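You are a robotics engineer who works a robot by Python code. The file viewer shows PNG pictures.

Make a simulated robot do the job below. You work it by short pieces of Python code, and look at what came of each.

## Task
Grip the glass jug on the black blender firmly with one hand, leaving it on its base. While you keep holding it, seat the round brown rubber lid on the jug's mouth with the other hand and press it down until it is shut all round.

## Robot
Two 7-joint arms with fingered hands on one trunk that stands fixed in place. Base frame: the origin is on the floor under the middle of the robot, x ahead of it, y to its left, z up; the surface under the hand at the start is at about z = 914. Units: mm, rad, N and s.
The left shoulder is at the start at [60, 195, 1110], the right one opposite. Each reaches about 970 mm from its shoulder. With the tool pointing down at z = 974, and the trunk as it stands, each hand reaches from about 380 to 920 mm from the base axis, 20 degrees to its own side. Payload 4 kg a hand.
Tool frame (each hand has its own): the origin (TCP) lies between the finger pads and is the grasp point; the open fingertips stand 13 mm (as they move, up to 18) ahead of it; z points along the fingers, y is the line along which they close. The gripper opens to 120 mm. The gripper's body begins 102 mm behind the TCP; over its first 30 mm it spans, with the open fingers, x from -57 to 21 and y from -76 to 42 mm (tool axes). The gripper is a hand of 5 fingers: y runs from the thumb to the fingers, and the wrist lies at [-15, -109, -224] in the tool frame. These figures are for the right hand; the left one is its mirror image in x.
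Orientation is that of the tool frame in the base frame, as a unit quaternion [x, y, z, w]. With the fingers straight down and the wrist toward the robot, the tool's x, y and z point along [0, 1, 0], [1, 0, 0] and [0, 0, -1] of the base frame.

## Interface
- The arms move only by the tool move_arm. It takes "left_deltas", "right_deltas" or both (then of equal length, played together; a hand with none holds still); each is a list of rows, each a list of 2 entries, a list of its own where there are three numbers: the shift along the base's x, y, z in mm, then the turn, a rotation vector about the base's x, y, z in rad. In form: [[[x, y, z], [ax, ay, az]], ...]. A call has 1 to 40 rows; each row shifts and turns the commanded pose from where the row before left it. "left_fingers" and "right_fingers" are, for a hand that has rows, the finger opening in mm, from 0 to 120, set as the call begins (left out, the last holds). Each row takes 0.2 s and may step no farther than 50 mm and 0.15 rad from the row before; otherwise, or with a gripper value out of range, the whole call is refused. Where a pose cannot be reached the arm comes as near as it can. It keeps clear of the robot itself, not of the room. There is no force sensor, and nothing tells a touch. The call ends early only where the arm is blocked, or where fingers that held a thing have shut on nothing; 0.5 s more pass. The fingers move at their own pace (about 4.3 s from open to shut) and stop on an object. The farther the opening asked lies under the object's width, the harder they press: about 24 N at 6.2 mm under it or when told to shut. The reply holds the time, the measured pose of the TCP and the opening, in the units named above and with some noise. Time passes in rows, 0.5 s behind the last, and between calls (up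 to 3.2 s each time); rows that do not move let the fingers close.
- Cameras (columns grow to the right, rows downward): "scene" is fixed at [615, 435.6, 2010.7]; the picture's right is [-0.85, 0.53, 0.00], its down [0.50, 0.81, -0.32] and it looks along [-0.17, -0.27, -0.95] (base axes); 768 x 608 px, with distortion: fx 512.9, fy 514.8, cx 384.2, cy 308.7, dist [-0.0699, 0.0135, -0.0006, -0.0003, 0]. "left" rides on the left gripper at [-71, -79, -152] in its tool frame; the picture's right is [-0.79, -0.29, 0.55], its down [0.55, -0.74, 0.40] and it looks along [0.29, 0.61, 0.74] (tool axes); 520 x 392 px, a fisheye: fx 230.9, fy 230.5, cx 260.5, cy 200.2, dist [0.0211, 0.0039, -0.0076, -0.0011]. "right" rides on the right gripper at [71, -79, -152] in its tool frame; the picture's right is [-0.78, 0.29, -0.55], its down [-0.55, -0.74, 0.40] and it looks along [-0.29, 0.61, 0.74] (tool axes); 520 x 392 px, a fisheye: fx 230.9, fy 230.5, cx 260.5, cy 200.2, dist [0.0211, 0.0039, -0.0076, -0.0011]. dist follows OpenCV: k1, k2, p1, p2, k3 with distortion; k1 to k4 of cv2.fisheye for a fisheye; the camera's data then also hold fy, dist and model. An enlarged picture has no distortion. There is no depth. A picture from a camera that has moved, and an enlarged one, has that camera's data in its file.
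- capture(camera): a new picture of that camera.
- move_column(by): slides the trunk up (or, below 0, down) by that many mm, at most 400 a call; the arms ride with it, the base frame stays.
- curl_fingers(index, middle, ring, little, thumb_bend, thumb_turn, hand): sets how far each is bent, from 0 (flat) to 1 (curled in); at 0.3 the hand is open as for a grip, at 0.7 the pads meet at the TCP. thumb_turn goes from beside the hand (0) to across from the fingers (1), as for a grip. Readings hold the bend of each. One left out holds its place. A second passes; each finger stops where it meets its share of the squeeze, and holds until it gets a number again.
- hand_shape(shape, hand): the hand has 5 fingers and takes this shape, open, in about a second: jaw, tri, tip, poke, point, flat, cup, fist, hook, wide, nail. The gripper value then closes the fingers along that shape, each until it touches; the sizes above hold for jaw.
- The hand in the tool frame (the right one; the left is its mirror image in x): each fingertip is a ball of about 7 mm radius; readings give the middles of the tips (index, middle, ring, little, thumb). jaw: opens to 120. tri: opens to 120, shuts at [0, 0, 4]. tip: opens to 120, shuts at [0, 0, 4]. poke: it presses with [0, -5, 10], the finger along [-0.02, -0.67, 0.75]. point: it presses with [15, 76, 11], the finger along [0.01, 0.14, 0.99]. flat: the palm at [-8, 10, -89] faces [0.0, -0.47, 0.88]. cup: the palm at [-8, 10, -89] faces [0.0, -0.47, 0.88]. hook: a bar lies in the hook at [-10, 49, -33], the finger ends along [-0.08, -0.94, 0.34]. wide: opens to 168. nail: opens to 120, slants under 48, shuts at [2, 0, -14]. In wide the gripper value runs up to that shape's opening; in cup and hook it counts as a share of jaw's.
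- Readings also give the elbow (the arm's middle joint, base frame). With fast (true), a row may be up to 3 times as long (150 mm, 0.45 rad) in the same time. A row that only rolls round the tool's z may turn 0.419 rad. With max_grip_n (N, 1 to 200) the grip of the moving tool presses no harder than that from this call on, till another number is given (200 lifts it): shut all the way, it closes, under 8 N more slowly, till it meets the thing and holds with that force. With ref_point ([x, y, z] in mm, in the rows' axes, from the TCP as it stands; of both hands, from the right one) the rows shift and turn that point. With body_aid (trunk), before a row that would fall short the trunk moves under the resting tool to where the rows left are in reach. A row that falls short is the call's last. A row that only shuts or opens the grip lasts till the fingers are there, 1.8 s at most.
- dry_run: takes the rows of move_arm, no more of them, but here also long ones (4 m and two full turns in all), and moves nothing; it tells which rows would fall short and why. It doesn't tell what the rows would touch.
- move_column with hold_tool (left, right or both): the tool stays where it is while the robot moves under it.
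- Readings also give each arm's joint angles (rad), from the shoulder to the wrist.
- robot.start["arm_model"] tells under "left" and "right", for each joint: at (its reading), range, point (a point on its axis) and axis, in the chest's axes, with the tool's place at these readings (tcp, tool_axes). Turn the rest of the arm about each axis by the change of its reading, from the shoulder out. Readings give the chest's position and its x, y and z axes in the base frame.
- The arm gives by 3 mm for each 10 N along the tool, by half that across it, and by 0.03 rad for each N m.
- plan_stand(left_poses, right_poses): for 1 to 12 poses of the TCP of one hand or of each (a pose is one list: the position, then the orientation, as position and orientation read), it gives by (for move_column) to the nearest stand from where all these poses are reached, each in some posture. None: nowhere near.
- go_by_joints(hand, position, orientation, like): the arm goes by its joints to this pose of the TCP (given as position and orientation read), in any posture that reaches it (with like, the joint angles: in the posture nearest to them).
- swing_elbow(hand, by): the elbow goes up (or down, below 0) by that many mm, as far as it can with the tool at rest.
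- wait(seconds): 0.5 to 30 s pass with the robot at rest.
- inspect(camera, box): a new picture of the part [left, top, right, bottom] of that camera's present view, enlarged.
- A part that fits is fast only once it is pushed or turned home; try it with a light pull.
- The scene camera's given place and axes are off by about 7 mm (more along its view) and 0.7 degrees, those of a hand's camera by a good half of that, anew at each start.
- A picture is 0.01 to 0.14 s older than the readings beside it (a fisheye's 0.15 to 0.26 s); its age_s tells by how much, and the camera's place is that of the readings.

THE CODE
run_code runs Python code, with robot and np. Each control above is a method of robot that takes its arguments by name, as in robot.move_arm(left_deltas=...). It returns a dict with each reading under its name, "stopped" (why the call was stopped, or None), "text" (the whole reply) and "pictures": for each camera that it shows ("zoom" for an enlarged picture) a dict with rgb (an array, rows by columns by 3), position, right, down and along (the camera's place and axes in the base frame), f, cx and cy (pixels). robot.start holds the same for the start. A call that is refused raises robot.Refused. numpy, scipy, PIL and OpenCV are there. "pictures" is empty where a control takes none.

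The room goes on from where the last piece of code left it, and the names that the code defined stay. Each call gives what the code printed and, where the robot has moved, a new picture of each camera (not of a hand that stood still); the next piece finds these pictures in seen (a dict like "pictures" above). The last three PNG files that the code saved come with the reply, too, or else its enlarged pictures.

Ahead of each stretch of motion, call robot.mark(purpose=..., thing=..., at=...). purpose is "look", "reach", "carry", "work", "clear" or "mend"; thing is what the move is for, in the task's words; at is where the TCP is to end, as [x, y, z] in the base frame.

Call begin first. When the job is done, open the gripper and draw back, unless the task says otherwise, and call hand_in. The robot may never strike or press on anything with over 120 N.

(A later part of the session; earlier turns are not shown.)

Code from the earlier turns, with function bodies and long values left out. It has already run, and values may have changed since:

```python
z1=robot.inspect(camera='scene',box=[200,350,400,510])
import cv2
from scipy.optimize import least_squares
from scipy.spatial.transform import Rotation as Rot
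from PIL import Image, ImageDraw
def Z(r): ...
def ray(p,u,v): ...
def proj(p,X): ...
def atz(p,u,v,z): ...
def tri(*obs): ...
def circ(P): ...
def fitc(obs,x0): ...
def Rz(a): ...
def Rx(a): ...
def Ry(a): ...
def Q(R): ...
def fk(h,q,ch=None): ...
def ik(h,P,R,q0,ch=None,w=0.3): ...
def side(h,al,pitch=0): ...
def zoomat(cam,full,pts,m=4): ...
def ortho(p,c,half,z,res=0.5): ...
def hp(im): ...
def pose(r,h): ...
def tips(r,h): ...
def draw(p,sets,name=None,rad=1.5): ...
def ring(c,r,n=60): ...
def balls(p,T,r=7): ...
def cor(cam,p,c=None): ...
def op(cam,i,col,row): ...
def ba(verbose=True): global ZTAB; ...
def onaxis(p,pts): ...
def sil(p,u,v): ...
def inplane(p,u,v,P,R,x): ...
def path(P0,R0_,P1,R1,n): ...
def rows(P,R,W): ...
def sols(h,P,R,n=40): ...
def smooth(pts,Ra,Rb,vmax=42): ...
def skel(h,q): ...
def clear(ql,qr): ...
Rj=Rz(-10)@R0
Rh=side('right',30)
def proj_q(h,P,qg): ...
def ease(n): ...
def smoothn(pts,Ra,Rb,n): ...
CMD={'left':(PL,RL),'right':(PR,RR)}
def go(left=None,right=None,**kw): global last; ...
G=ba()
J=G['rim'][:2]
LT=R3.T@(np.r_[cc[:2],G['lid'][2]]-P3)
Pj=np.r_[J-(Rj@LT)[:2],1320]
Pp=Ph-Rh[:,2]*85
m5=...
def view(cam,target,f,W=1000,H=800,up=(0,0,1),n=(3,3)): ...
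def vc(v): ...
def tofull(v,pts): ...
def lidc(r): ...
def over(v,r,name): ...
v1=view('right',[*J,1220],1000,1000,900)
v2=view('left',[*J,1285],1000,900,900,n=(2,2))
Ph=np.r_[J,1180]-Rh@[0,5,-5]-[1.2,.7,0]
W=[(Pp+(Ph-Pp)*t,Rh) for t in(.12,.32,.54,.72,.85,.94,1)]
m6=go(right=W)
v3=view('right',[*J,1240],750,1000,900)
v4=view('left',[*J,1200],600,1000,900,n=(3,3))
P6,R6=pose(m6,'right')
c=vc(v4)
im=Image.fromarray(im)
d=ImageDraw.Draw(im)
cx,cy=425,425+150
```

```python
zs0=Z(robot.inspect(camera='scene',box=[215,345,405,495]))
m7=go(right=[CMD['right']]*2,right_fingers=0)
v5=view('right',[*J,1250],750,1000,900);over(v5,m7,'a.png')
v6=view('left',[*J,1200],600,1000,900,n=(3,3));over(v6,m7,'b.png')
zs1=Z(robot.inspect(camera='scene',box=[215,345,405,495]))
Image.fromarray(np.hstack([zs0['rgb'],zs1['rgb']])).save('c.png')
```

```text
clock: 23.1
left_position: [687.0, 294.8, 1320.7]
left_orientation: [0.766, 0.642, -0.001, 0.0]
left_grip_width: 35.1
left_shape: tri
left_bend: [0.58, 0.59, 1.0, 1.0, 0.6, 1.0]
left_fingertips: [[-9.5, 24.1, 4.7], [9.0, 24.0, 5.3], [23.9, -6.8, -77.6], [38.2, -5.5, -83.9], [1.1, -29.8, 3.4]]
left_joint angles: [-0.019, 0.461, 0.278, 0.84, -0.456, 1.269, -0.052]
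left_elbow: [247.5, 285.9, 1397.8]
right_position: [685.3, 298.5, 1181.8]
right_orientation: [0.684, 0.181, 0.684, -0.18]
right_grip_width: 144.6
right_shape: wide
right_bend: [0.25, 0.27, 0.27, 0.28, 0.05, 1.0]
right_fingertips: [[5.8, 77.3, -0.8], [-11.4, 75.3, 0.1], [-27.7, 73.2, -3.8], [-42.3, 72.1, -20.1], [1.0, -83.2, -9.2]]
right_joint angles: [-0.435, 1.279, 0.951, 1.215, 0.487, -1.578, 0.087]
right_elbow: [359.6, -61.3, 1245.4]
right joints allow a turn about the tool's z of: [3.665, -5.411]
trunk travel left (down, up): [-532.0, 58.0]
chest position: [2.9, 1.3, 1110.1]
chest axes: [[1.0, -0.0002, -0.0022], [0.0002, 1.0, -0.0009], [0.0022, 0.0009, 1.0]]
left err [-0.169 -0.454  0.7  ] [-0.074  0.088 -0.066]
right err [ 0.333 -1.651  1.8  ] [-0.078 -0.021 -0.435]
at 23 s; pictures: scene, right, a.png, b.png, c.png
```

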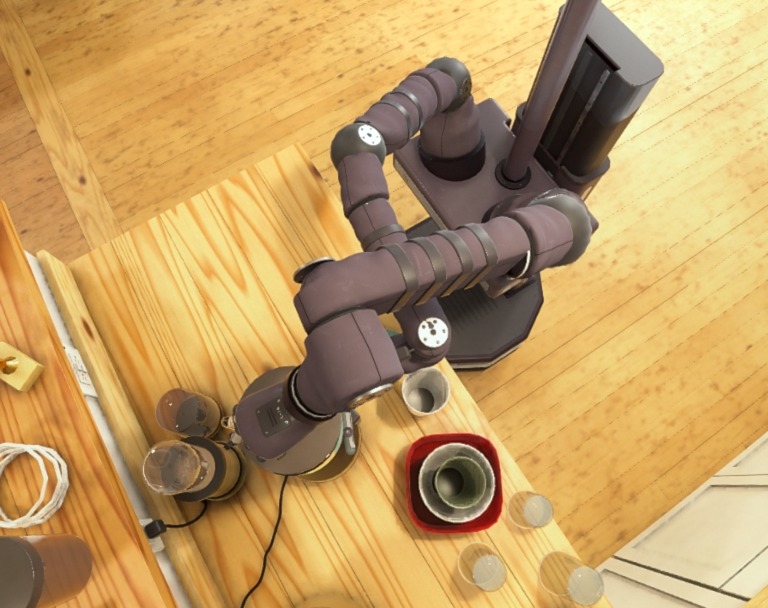

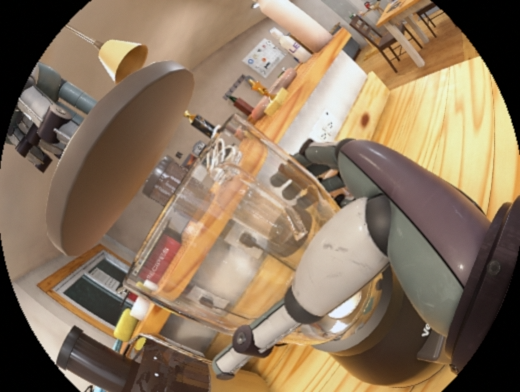

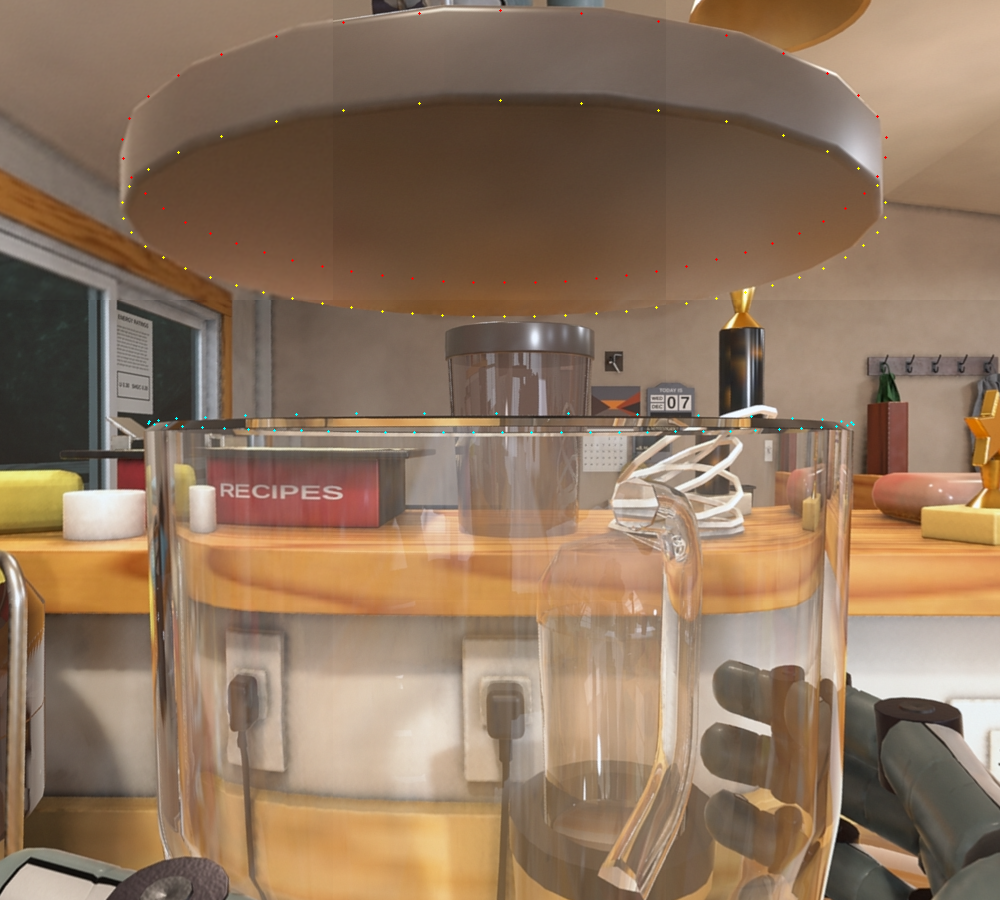

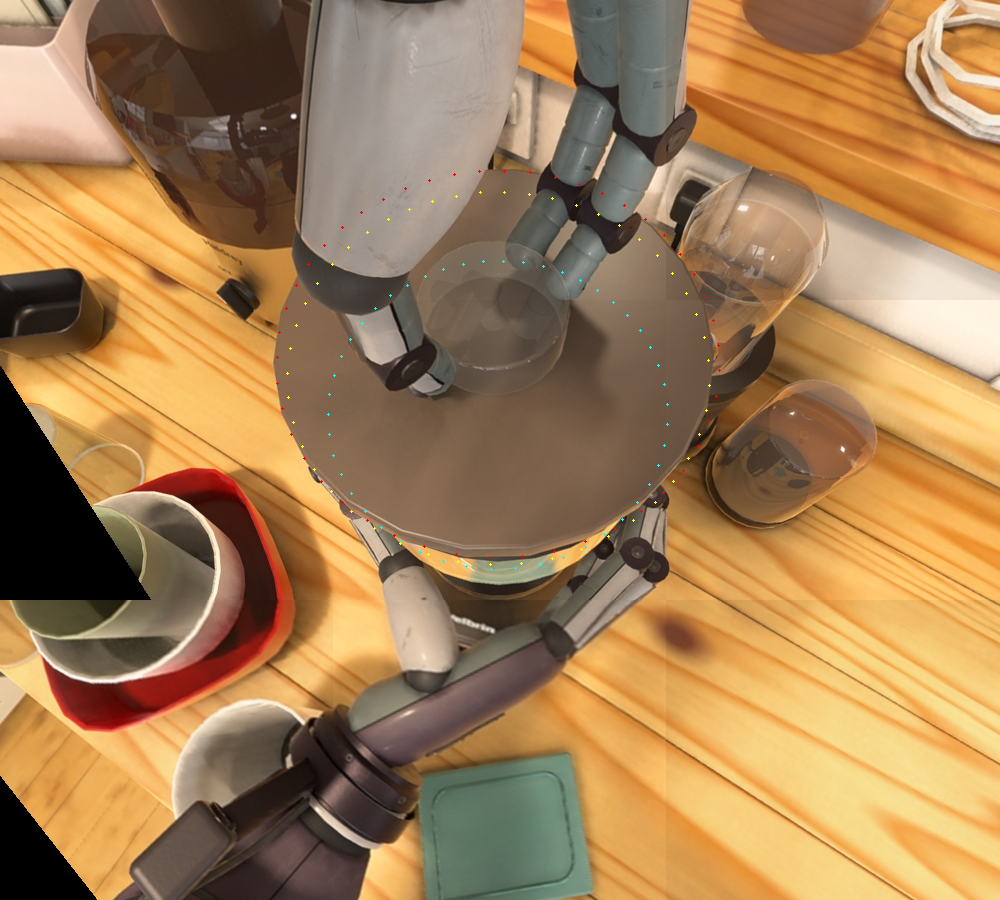

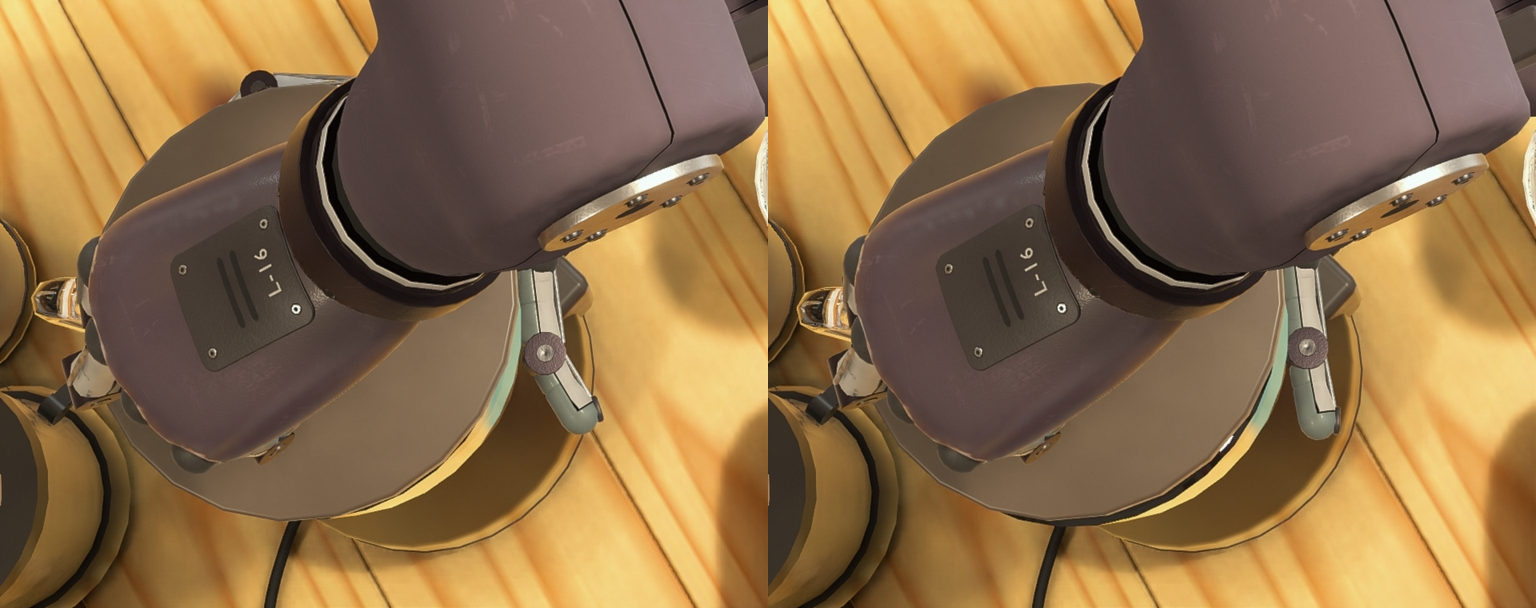

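```python
zs2=Z(robot.inspect(camera='scene',box=[245,395,365,490]))
Image.fromarray(zs2['rgb']).resize((1536,1216),Image.BICUBIC).save('a.png')
v7=view('right',[*J,1085],1100,1000,800,n=(2,2));Image.fromarray(v7['rgb']).save('b.png')
v8=view('right',[*J,1250],900,1200,800,n=(4,3));Image.fromarray(v8['rgb']).save('c.png')
for i in range(4):
    r=robot.capture(camera='right');print(r['pictures']['right']['position'],r['pictures']['right']['along'],r['text'])
print(v3['full']['position'],v5['full']['position'])
```

```text
[ 513.3  291.8 1251.2] [ 0.943 -0.17  -0.286] taken
[ 513.3  291.8 1251.2] [ 0.943 -0.17  -0.286] taken
[ 513.3  291.8 1251.2] [ 0.943 -0.17  -0.286] taken
[ 513.3  291.8 1251.2] [ 0.943 -0.17  -0.286] taken
[ 512.6  294.  1250.5] [ 513.3  291.8 1251.2]
at 23 s; pictures: a.png, b.png, c.png
```

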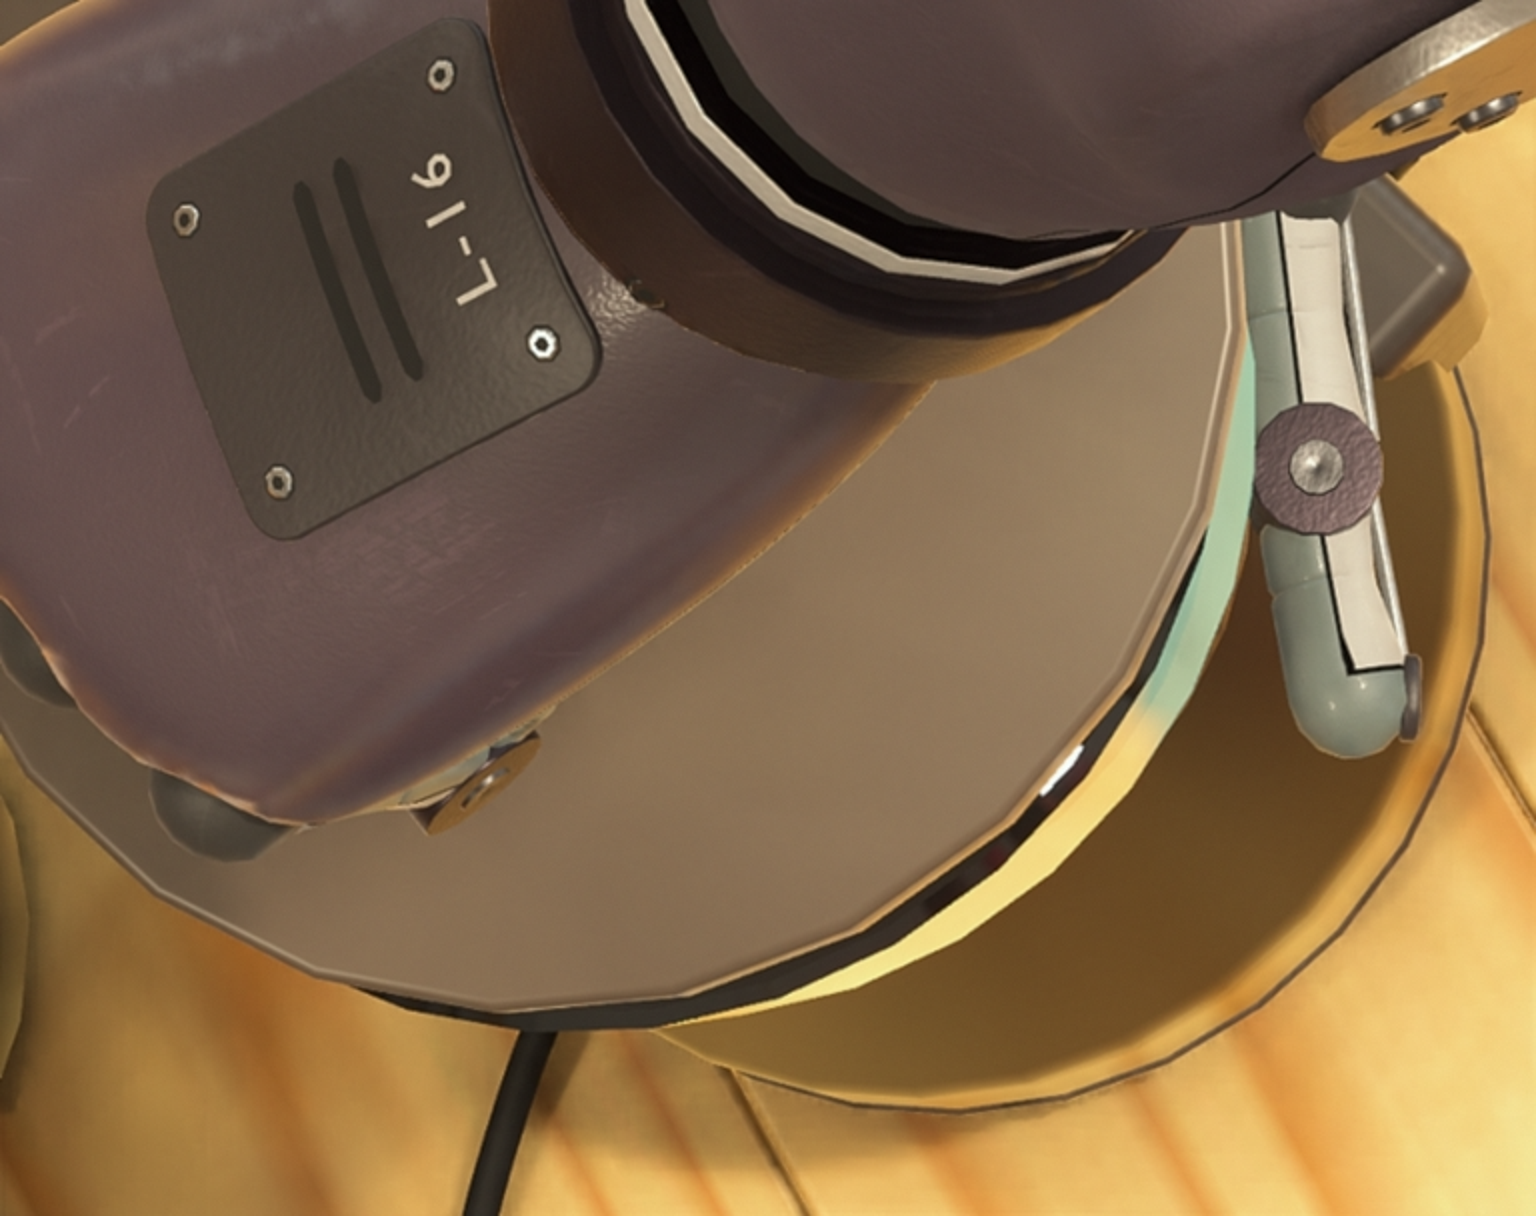

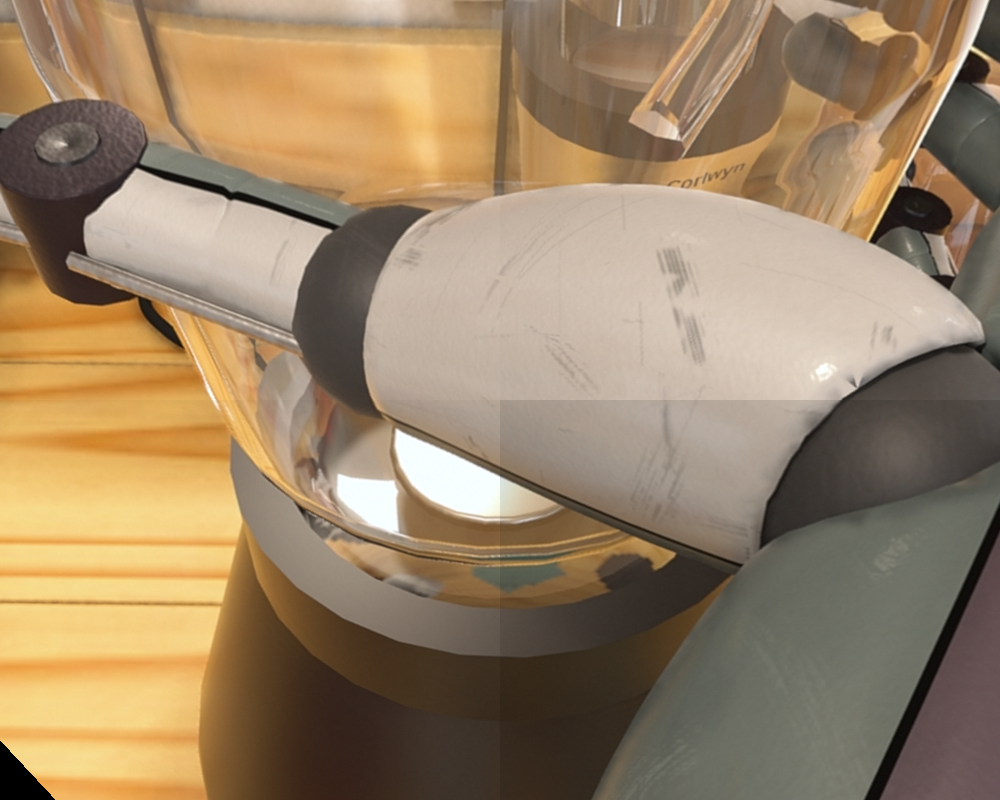

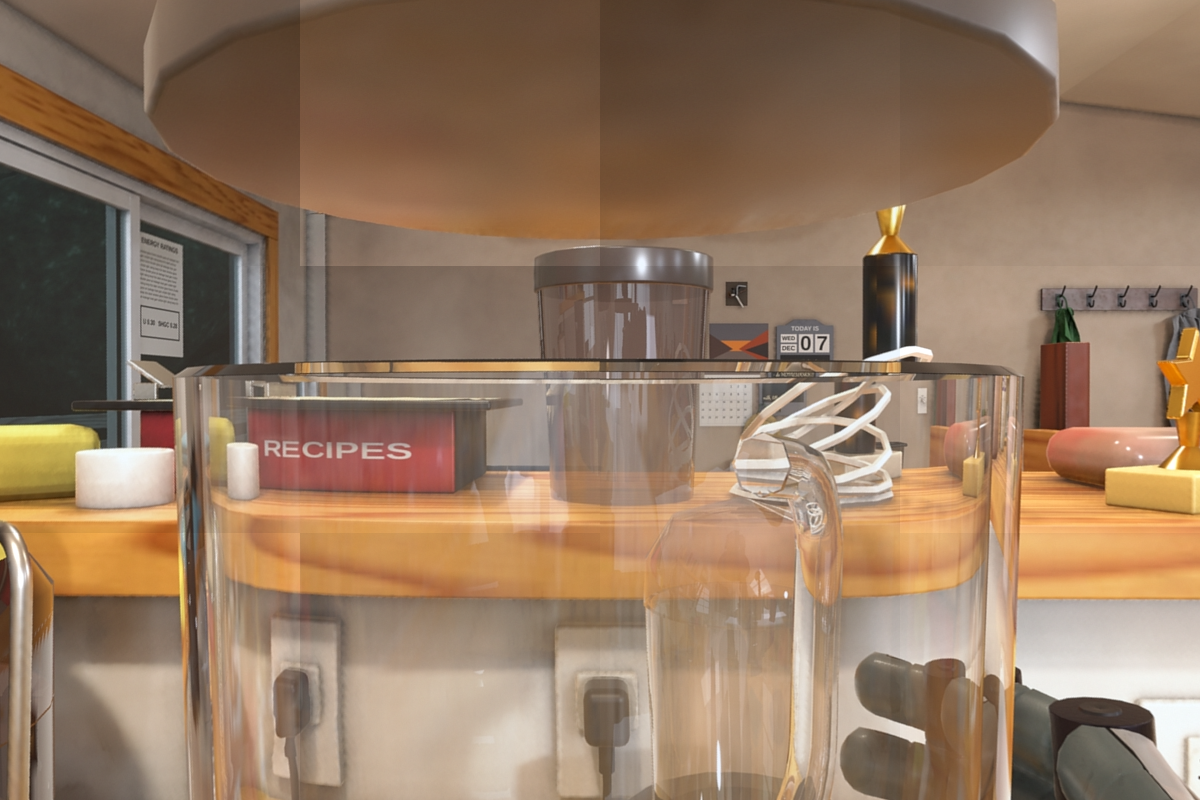

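```python
s2=cor('scene',zs2);s1=cor('scene',Z(z1));zr=G['rim'][2]
print('glint',atz(s2,530.8,384.8,zr)-atz(s1,499,381,zr))
def g(im): return cv2.cvtColor(im,cv2.COLOR_RGB2GRAY).astype(np.float32)
A=ortho(cor('scene',zs0),[772,234],16,1225,.1);B=ortho(cor('scene',zs1),[772,234],16,1225,.1)
m=cv2.matchTemplate(g(B),g(A)[110:230,90:210],cv2.TM_CCOEFF_NORMED);_,v,_,l=cv2.minMaxLoc(m);print('handle',v,(l[1]-110)*.1,(l[0]-90)*.1)
for u,v in[(408,1008),(530,1030),(650,1028),(850,957),(1000,864),(1100,755)]:
    X=atz(s2,u/2-.25,v/2-.25,zr)[:2]-J;print(round(np.degrees(np.arctan2(X[1],X[0]))),np.linalg.norm(X).round(1))
Image.fromarray(np.hstack([ortho(s1,J,90,zr,.25),ortho(cor('scene',zs1),J,90,zr,.25)])).save('a.png')
def azs(v,a,b):
    c=vc(v);A=[np.arctan2(*ray(c,*p)[[1,0]]) for p in(a,b)];return np.mean(A),np.sin(abs(A[0]-A[1])/2)
def rel(v,rimp,lidp,rr=71.3,rl=74.2):
    o=[]
    for p,r in((rimp,rr),(lidp,rl)):
        a,s=azs(v,*p);o.append(vc(v)['position'][:2]+r/s*np.array([np.cos(a),np.sin(a)]))
    print('rim',o[0],'lid',o[1],'rim-lid',o[0]-o[1])
rel(v1,[(181,305),(812,305)],[(155,100),(830,100)])
rel(v3,[(141,383),(850,385)],[(103,130),(867,130)])
rel(v5,[(146,430),(853,430)],[(121,180),(883,180)])
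rel(v8,[(174,378),(1024,378)],[(144,85),(1058,85)])
print(lidc(m5),lidc(m6),lidc(m7),J)
```

```text
glint [4.82  3.377 0.   ]
handle 0.9890516400337219 2.5 2.8000000000000003
42 76.9
53 76.7
63 76.4
81 74.3
96 73.9
108 72.9
rim [685.354 293.647] lid [685.463 294.579] rim-lid [-0.109 -0.932]
rim [687.716 295.136] lid [686.963 297.015] rim-lid [ 0.753 -1.878]
rim [688.342 294.315] lid [685.158 293.93 ] rim-lid [3.184 0.385]
rim [688.083 294.373] lid [685.207 294.131] rim-lid [2.876 0.242]
[ 684.139  293.946 1302.179] [ 683.839  294.246 1302.379] [ 684.139  293.546 1302.279] [684.337 294.021]
at 23 s; pictures: a.png
```

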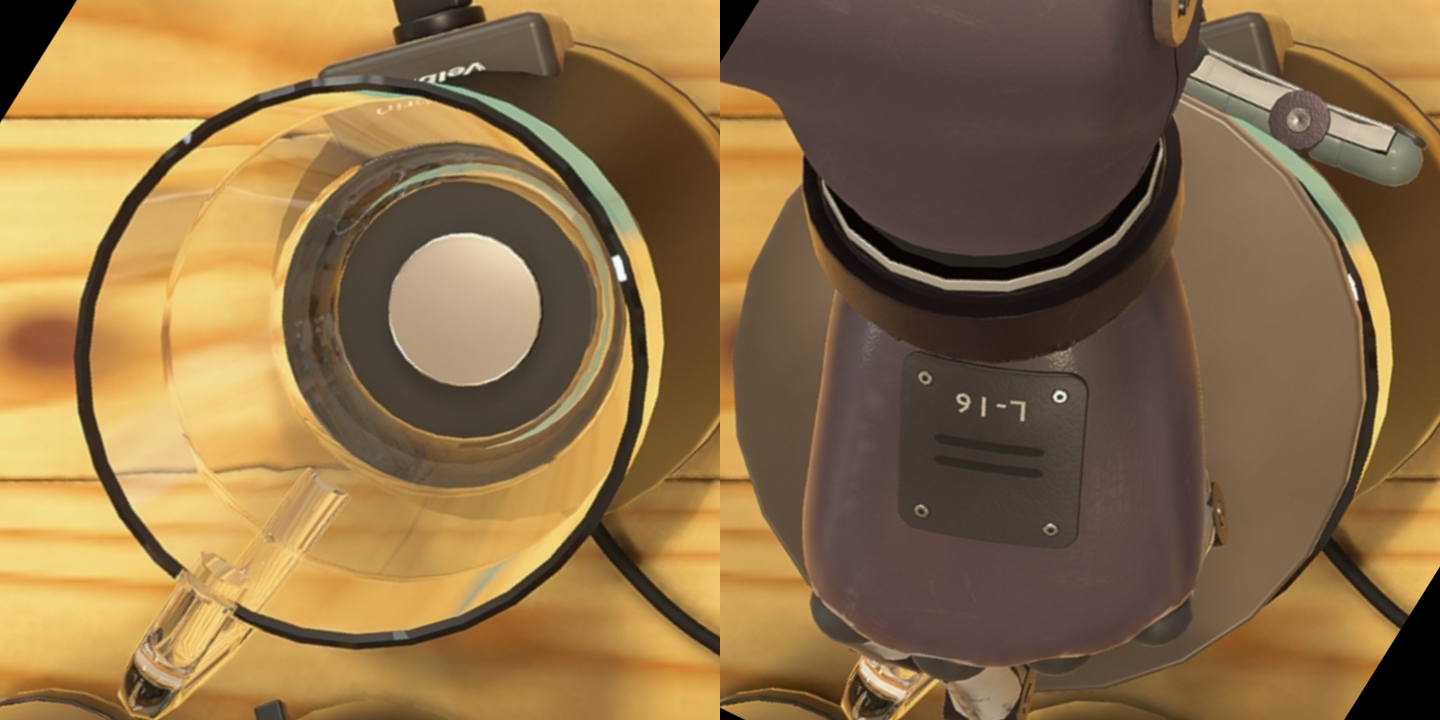

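```python
J=J+[3.6,2.6];G['rim'][:2]=J
Pa=Pj+[3.0,1.0,-31]
robot.mark(purpose='carry',thing='round brown rubber lid',at=(Pa-[0,0,6]).tolist())
m8=go(smoothn([Pj,Pa],Rj,Rj,5))
v9=view('right',[*J,1260],1100,1300,600,n=(5,2));Image.fromarray(v9['rgb']).save('a.png')
v10=view('left',[*J,1260],1000,900,900,n=(2,2));over(v10,m8,'b.png')
zs3=Z(robot.inspect(camera='scene',box=[215,345,405,495]))
Image.fromarray(ortho(cor('scene',zs3),J,90,lidc(m8)[2],.25)).save('c.png')
```

```text
clock: 24.8
left_position: [688.7, 293.6, 1290.6]
left_orientation: [0.766, 0.642, -0.001, 0.0]
left_grip_width: 35.1
left_shape: tri
left_bend: [0.59, 0.59, 1.0, 1.0, 0.6, 1.0]
left_fingertips: [[-9.0, 24.1, 3.7], [9.0, 24.0, 5.3], [23.9, -6.8, -77.6], [38.2, -5.5, -83.9], [0.2, -29.8, 4.3]]
left_joint angles: [0.007, 0.419, 0.255, 0.99, -0.431, 1.159, -0.04]
left_elbow: [234.8, 291.6, 1401.8]
right_position: [687.1, 297.1, 1179.5]
right_orientation: [0.681, 0.184, 0.687, -0.173]
right_grip_width: 131.3
right_shape: wide
right_bend: [0.27, 0.29, 0.3, 0.3, 0.4, 0.97]
right_fingertips: [[6.0, 73.0, 1.4], [-10.9, 71.2, 2.8], [-27.9, 67.5, 0.7], [-43.4, 68.3, -18.1], [-0.1, -73.9, -3.2]]
right_joint angles: [-0.436, 1.279, 0.944, 1.215, 0.478, -1.58, 0.086]
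right_elbow: [359.6, -61.3, 1245.4]
left joints allow a turn about the tool's z of: [0.524, -1.571]
trunk travel left (down, up): [-532.0, 58.0]
chest position: [2.9, 0.8, 1109.8]
chest axes: [[1.0, -0.0001, -0.0023], [0.0001, 1.0, -0.0007], [0.0023, 0.0007, 1.0]]
left err [-1.469 -2.654  1.6  ] [-0.074  0.088 -0.066]
right err [ 2.133 -3.051 -0.5  ] [-0.735 -0.7   -0.748]
at 25 s; pictures: scene, right, left, a.png, b.png, c.png
```

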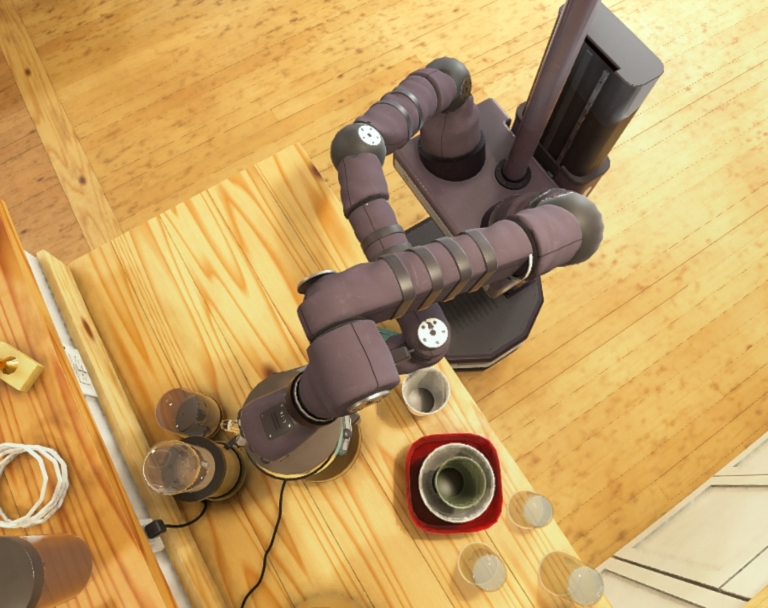

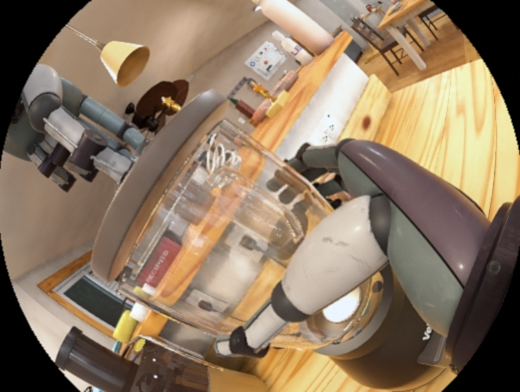

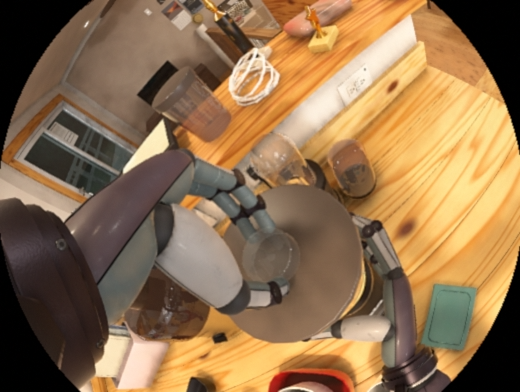

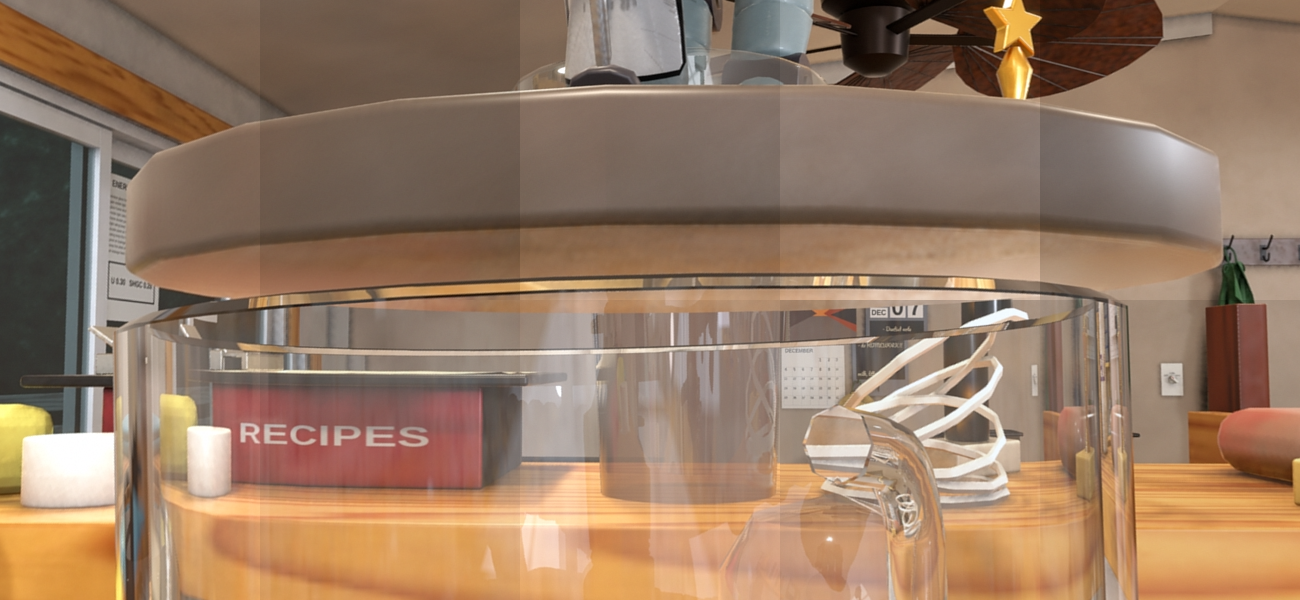

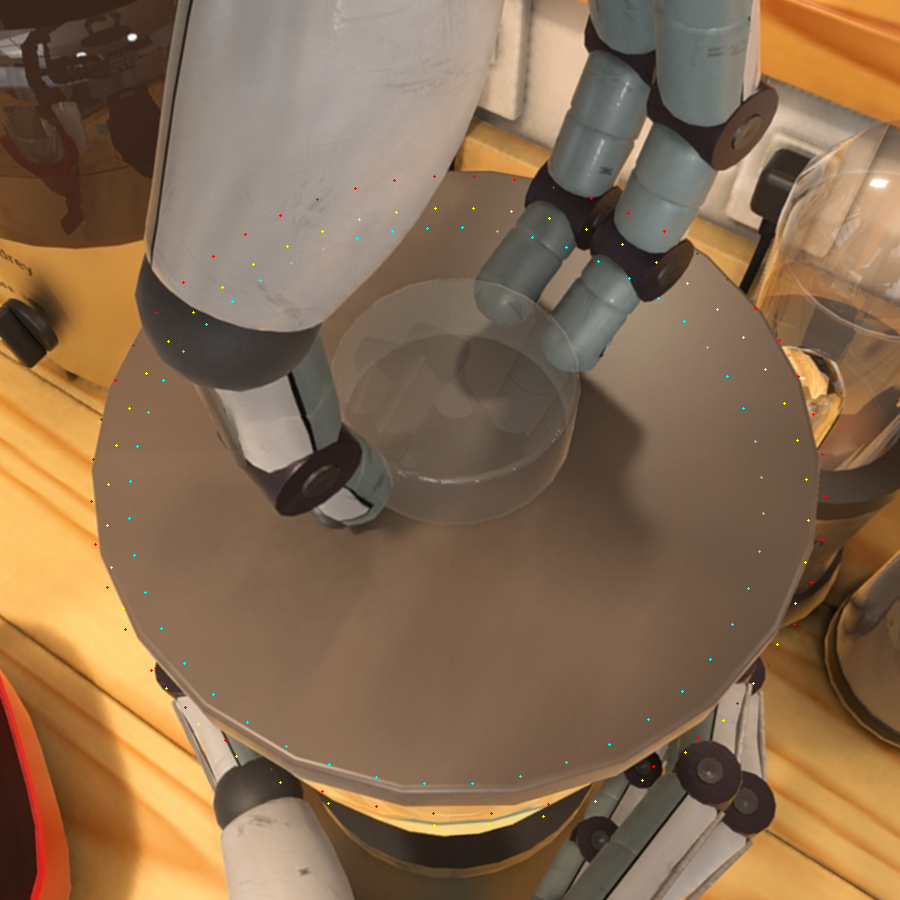

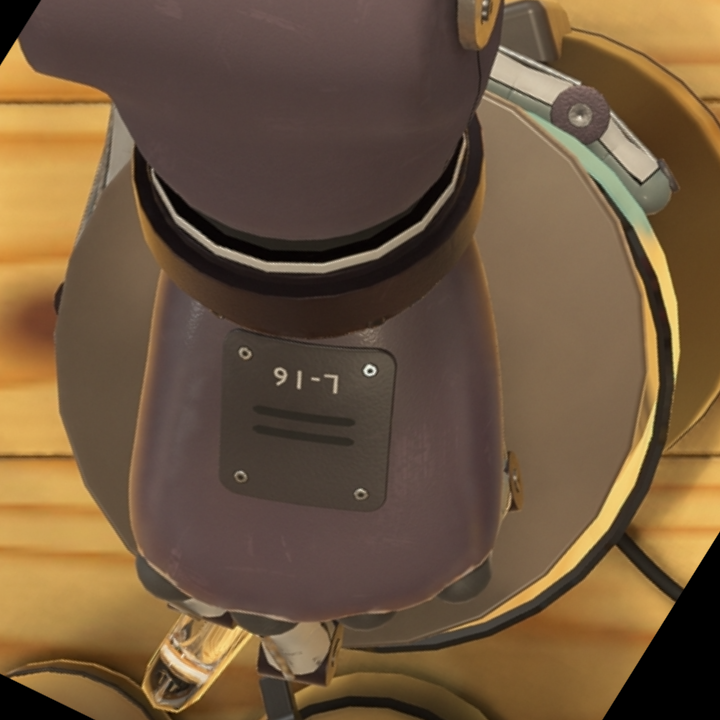

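```python
rel(v9,[(113,335),(1127,306)],[(127,230),(1222,210)])
c=vc(v9)
rimtop=[(165,308),(250,293),(375,283),(520,277),(700,274),(860,275),(1000,279),(1090,288),(250,349),(375,354),(520,356),(700,351),(860,341)]
s3=cor('scene',zs3);zz=lidc(m8)[2]
scp=[tuple(proj(s3,[J[0]+(r-360)*.25,J[1]+(cc_-360)*.25,zz])[0]) for cc_,r in[(676,350),(666,435),(641,505),(593,572),(535,617),(460,645),(390,652)]]
def ring3(x,r,n=720):
    a=np.linspace(0,2*np.pi,n);return x[:3]+Rot.from_rotvec([x[3],x[4],0]).apply(np.c_[r*np.cos(a),r*np.sin(a),0*a])
def dcurve(uv,p):
    a=uv[:-1];b=uv[1:]-a;t=np.clip(((p-a)*b).sum(1)/((b*b).sum(1)+1e-12),0,1);return np.linalg.norm(a+t[:,None]*b-p,axis=1).min()
def f(x):
    uv=proj(c,ring3(x,70));u2=proj(s3,ring3(x,71));u3=proj(c,ring3(x,71.0))
    return [dcurve(uv,np.array(p)) for p in rimtop]+[2*dcurve(u2,np.array(p)) for p in scp]+[(u3[:,0].min()-113)/2,(u3[:,0].max()-1127)/2]
s=least_squares(f,[693,300,1256,-.02,.03],x_scale=[1,1,1,.01,.01]);print(s.x[:3],np.degrees(s.x[3:]),s.fun.round(1));XR=s.x
print('foot',XR[:3]+Rot.from_rotvec([XR[3],XR[4],0]).apply([0,0,-182]))
Image.fromarray(np.hstack([zs0['rgb'],zs3['rgb']])).save('a.png')
v11=view('right',[684.3,294,1085],1100,1000,800,n=(2,2));Image.fromarray(v11['rgb']).save('b.png')
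v12=view('left',[*J,1100],700,1000,800,n=(2,2));Image.fromarray(v12['rgb']).save('c.png')
```

```text
rim [692.456 300.522] lid [687.987 293.659] rim-lid [4.469 6.862]
[ 694.067  302.248 1255.228] [-1.817  2.006] [  0.3   2.3   1.2   0.7   2.4   2.6   0.1   5.2   0.7   0.2   1.4   1.2   0.4   7.1   0.2   0.6   2.4   3.    0.2   1.1  -2.  -10.8]
foot [ 687.697  296.48  1073.431]
at 25 s; pictures: a.png, b.png, c.png
```

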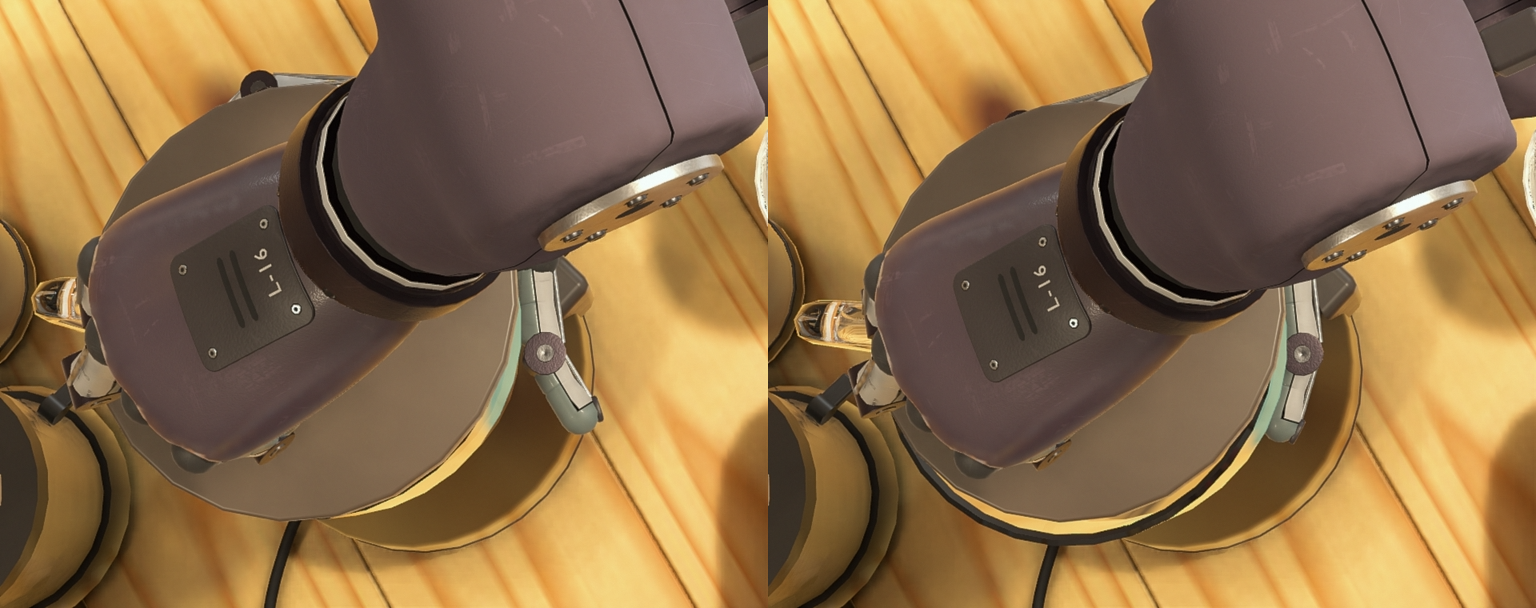

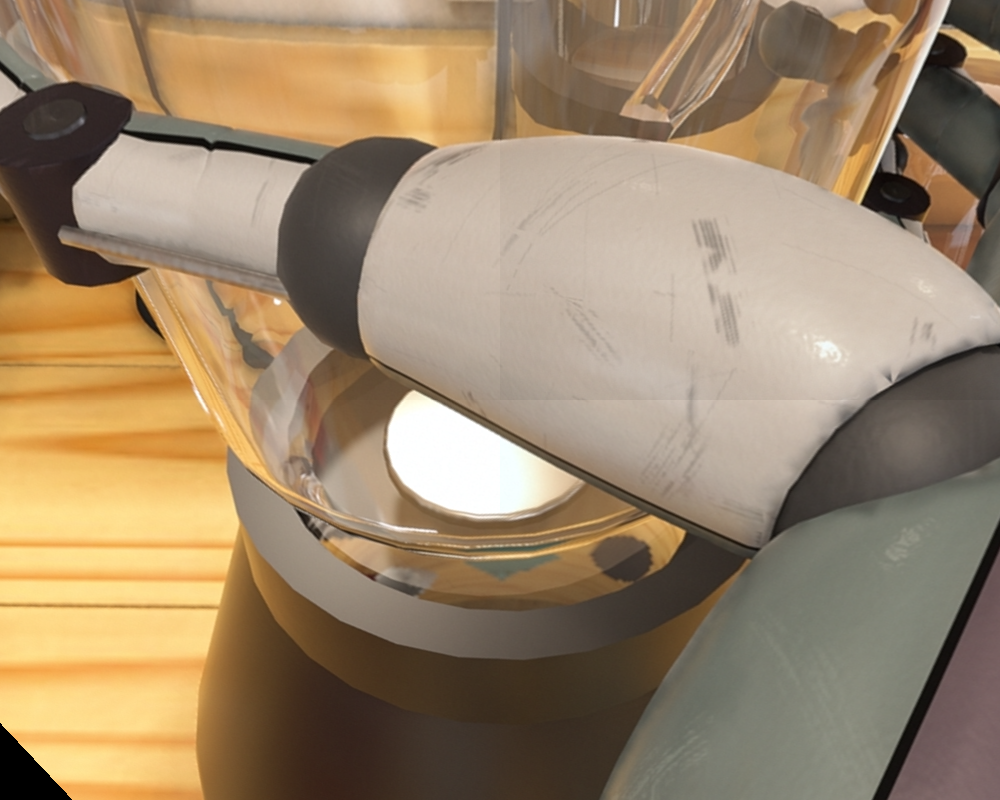

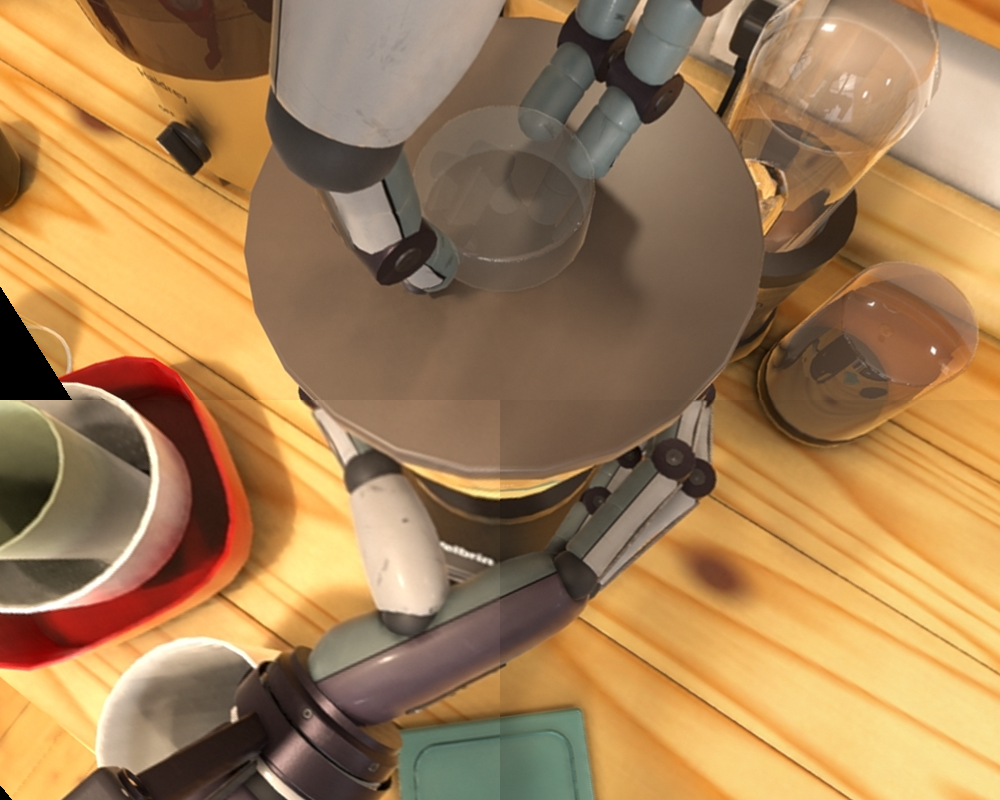

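```python
Ph2=Ph+[-4.7,-8.5,-2.7];Rh2=Rot.from_rotvec(np.radians([1.3,-2.5,-0.5])).as_matrix()@Rh
robot.mark(purpose='mend',thing='glass jug',at=Ph2.tolist())
m9=go(right=smoothn([Ph,Ph2],Rh,Rh2,5))
J=np.array([684.3,294.0]);G['rim'][:2]=J
def look(r):
    v=view('right',[*J,1260],1100,1300,600,n=(5,2));Image.fromarray(v['rgb']).save('a.png')
    w=view('right',[*J,1085],1100,1000,800,n=(2,2));Image.fromarray(w['rgb']).save('b.png')
    z=Z(robot.inspect(camera='scene',box=[215,345,405,495]))
    im=Image.fromarray(ortho(cor('scene',z),J,90,1254.8,.25));d=ImageDraw.Draw(im)
    for a in np.arange(0,6.28,.1): x,y=360+284*np.cos(a),360+284*np.sin(a);d.ellipse([x-1,y-1,x+1,y+1],fill='cyan')
    im.save('c.png');return v,w,z
v13,w13,zs4=look(m9)
```

```text
clock: 26.5
left_position: [689.5, 294.2, 1290.7]
left_orientation: [0.766, 0.642, -0.001, 0.0]
left_grip_width: 35.1
left_shape: tri
left_bend: [0.59, 0.59, 1.0, 1.0, 0.6, 1.0]
left_fingertips: [[-9.0, 24.1, 3.7], [9.0, 24.0, 5.3], [23.9, -6.8, -77.6], [38.2, -5.5, -83.9], [0.2, -29.8, 4.3]]
left_joint angles: [0.005, 0.417, 0.255, 0.988, -0.431, 1.161, -0.04]
left_elbow: [234.8, 291.6, 1401.8]
right_position: [682.6, 293.3, 1179.1]
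right_orientation: [0.665, 0.178, 0.703, -0.181]
right_grip_width: 131.3
right_shape: wide
right_bend: [0.28, 0.29, 0.31, 0.31, 0.4, 0.96]
right_fingertips: [[5.9, 71.7, 2.1], [-11.0, 69.1, 3.0], [-27.7, 65.0, 1.1], [-43.4, 68.3, -18.1], [2.1, -73.1, -3.5]]
right_joint angles: [-0.422, 1.274, 0.927, 1.264, 0.449, -1.604, 0.152]
right_elbow: [360.1, -63.8, 1243.6]
right joints allow a turn about the tool's z of: [3.665, -5.411]
trunk travel left (down, up): [-532.0, 58.0]
chest position: [1.7, 0.8, 1110.1]
chest axes: [[1.0, 0.0001, -0.0024], [-0.0001, 1.0, -0.0014], [0.0024, 0.0014, 1.0]]
left err [-0.669 -2.054  1.7  ] [-0.074  0.088 -0.066]
right err [2.333 1.649 1.8  ] [-0.268 -0.408 -0.102]
at 27 s; pictures: scene, right, a.png, b.png, c.png
```

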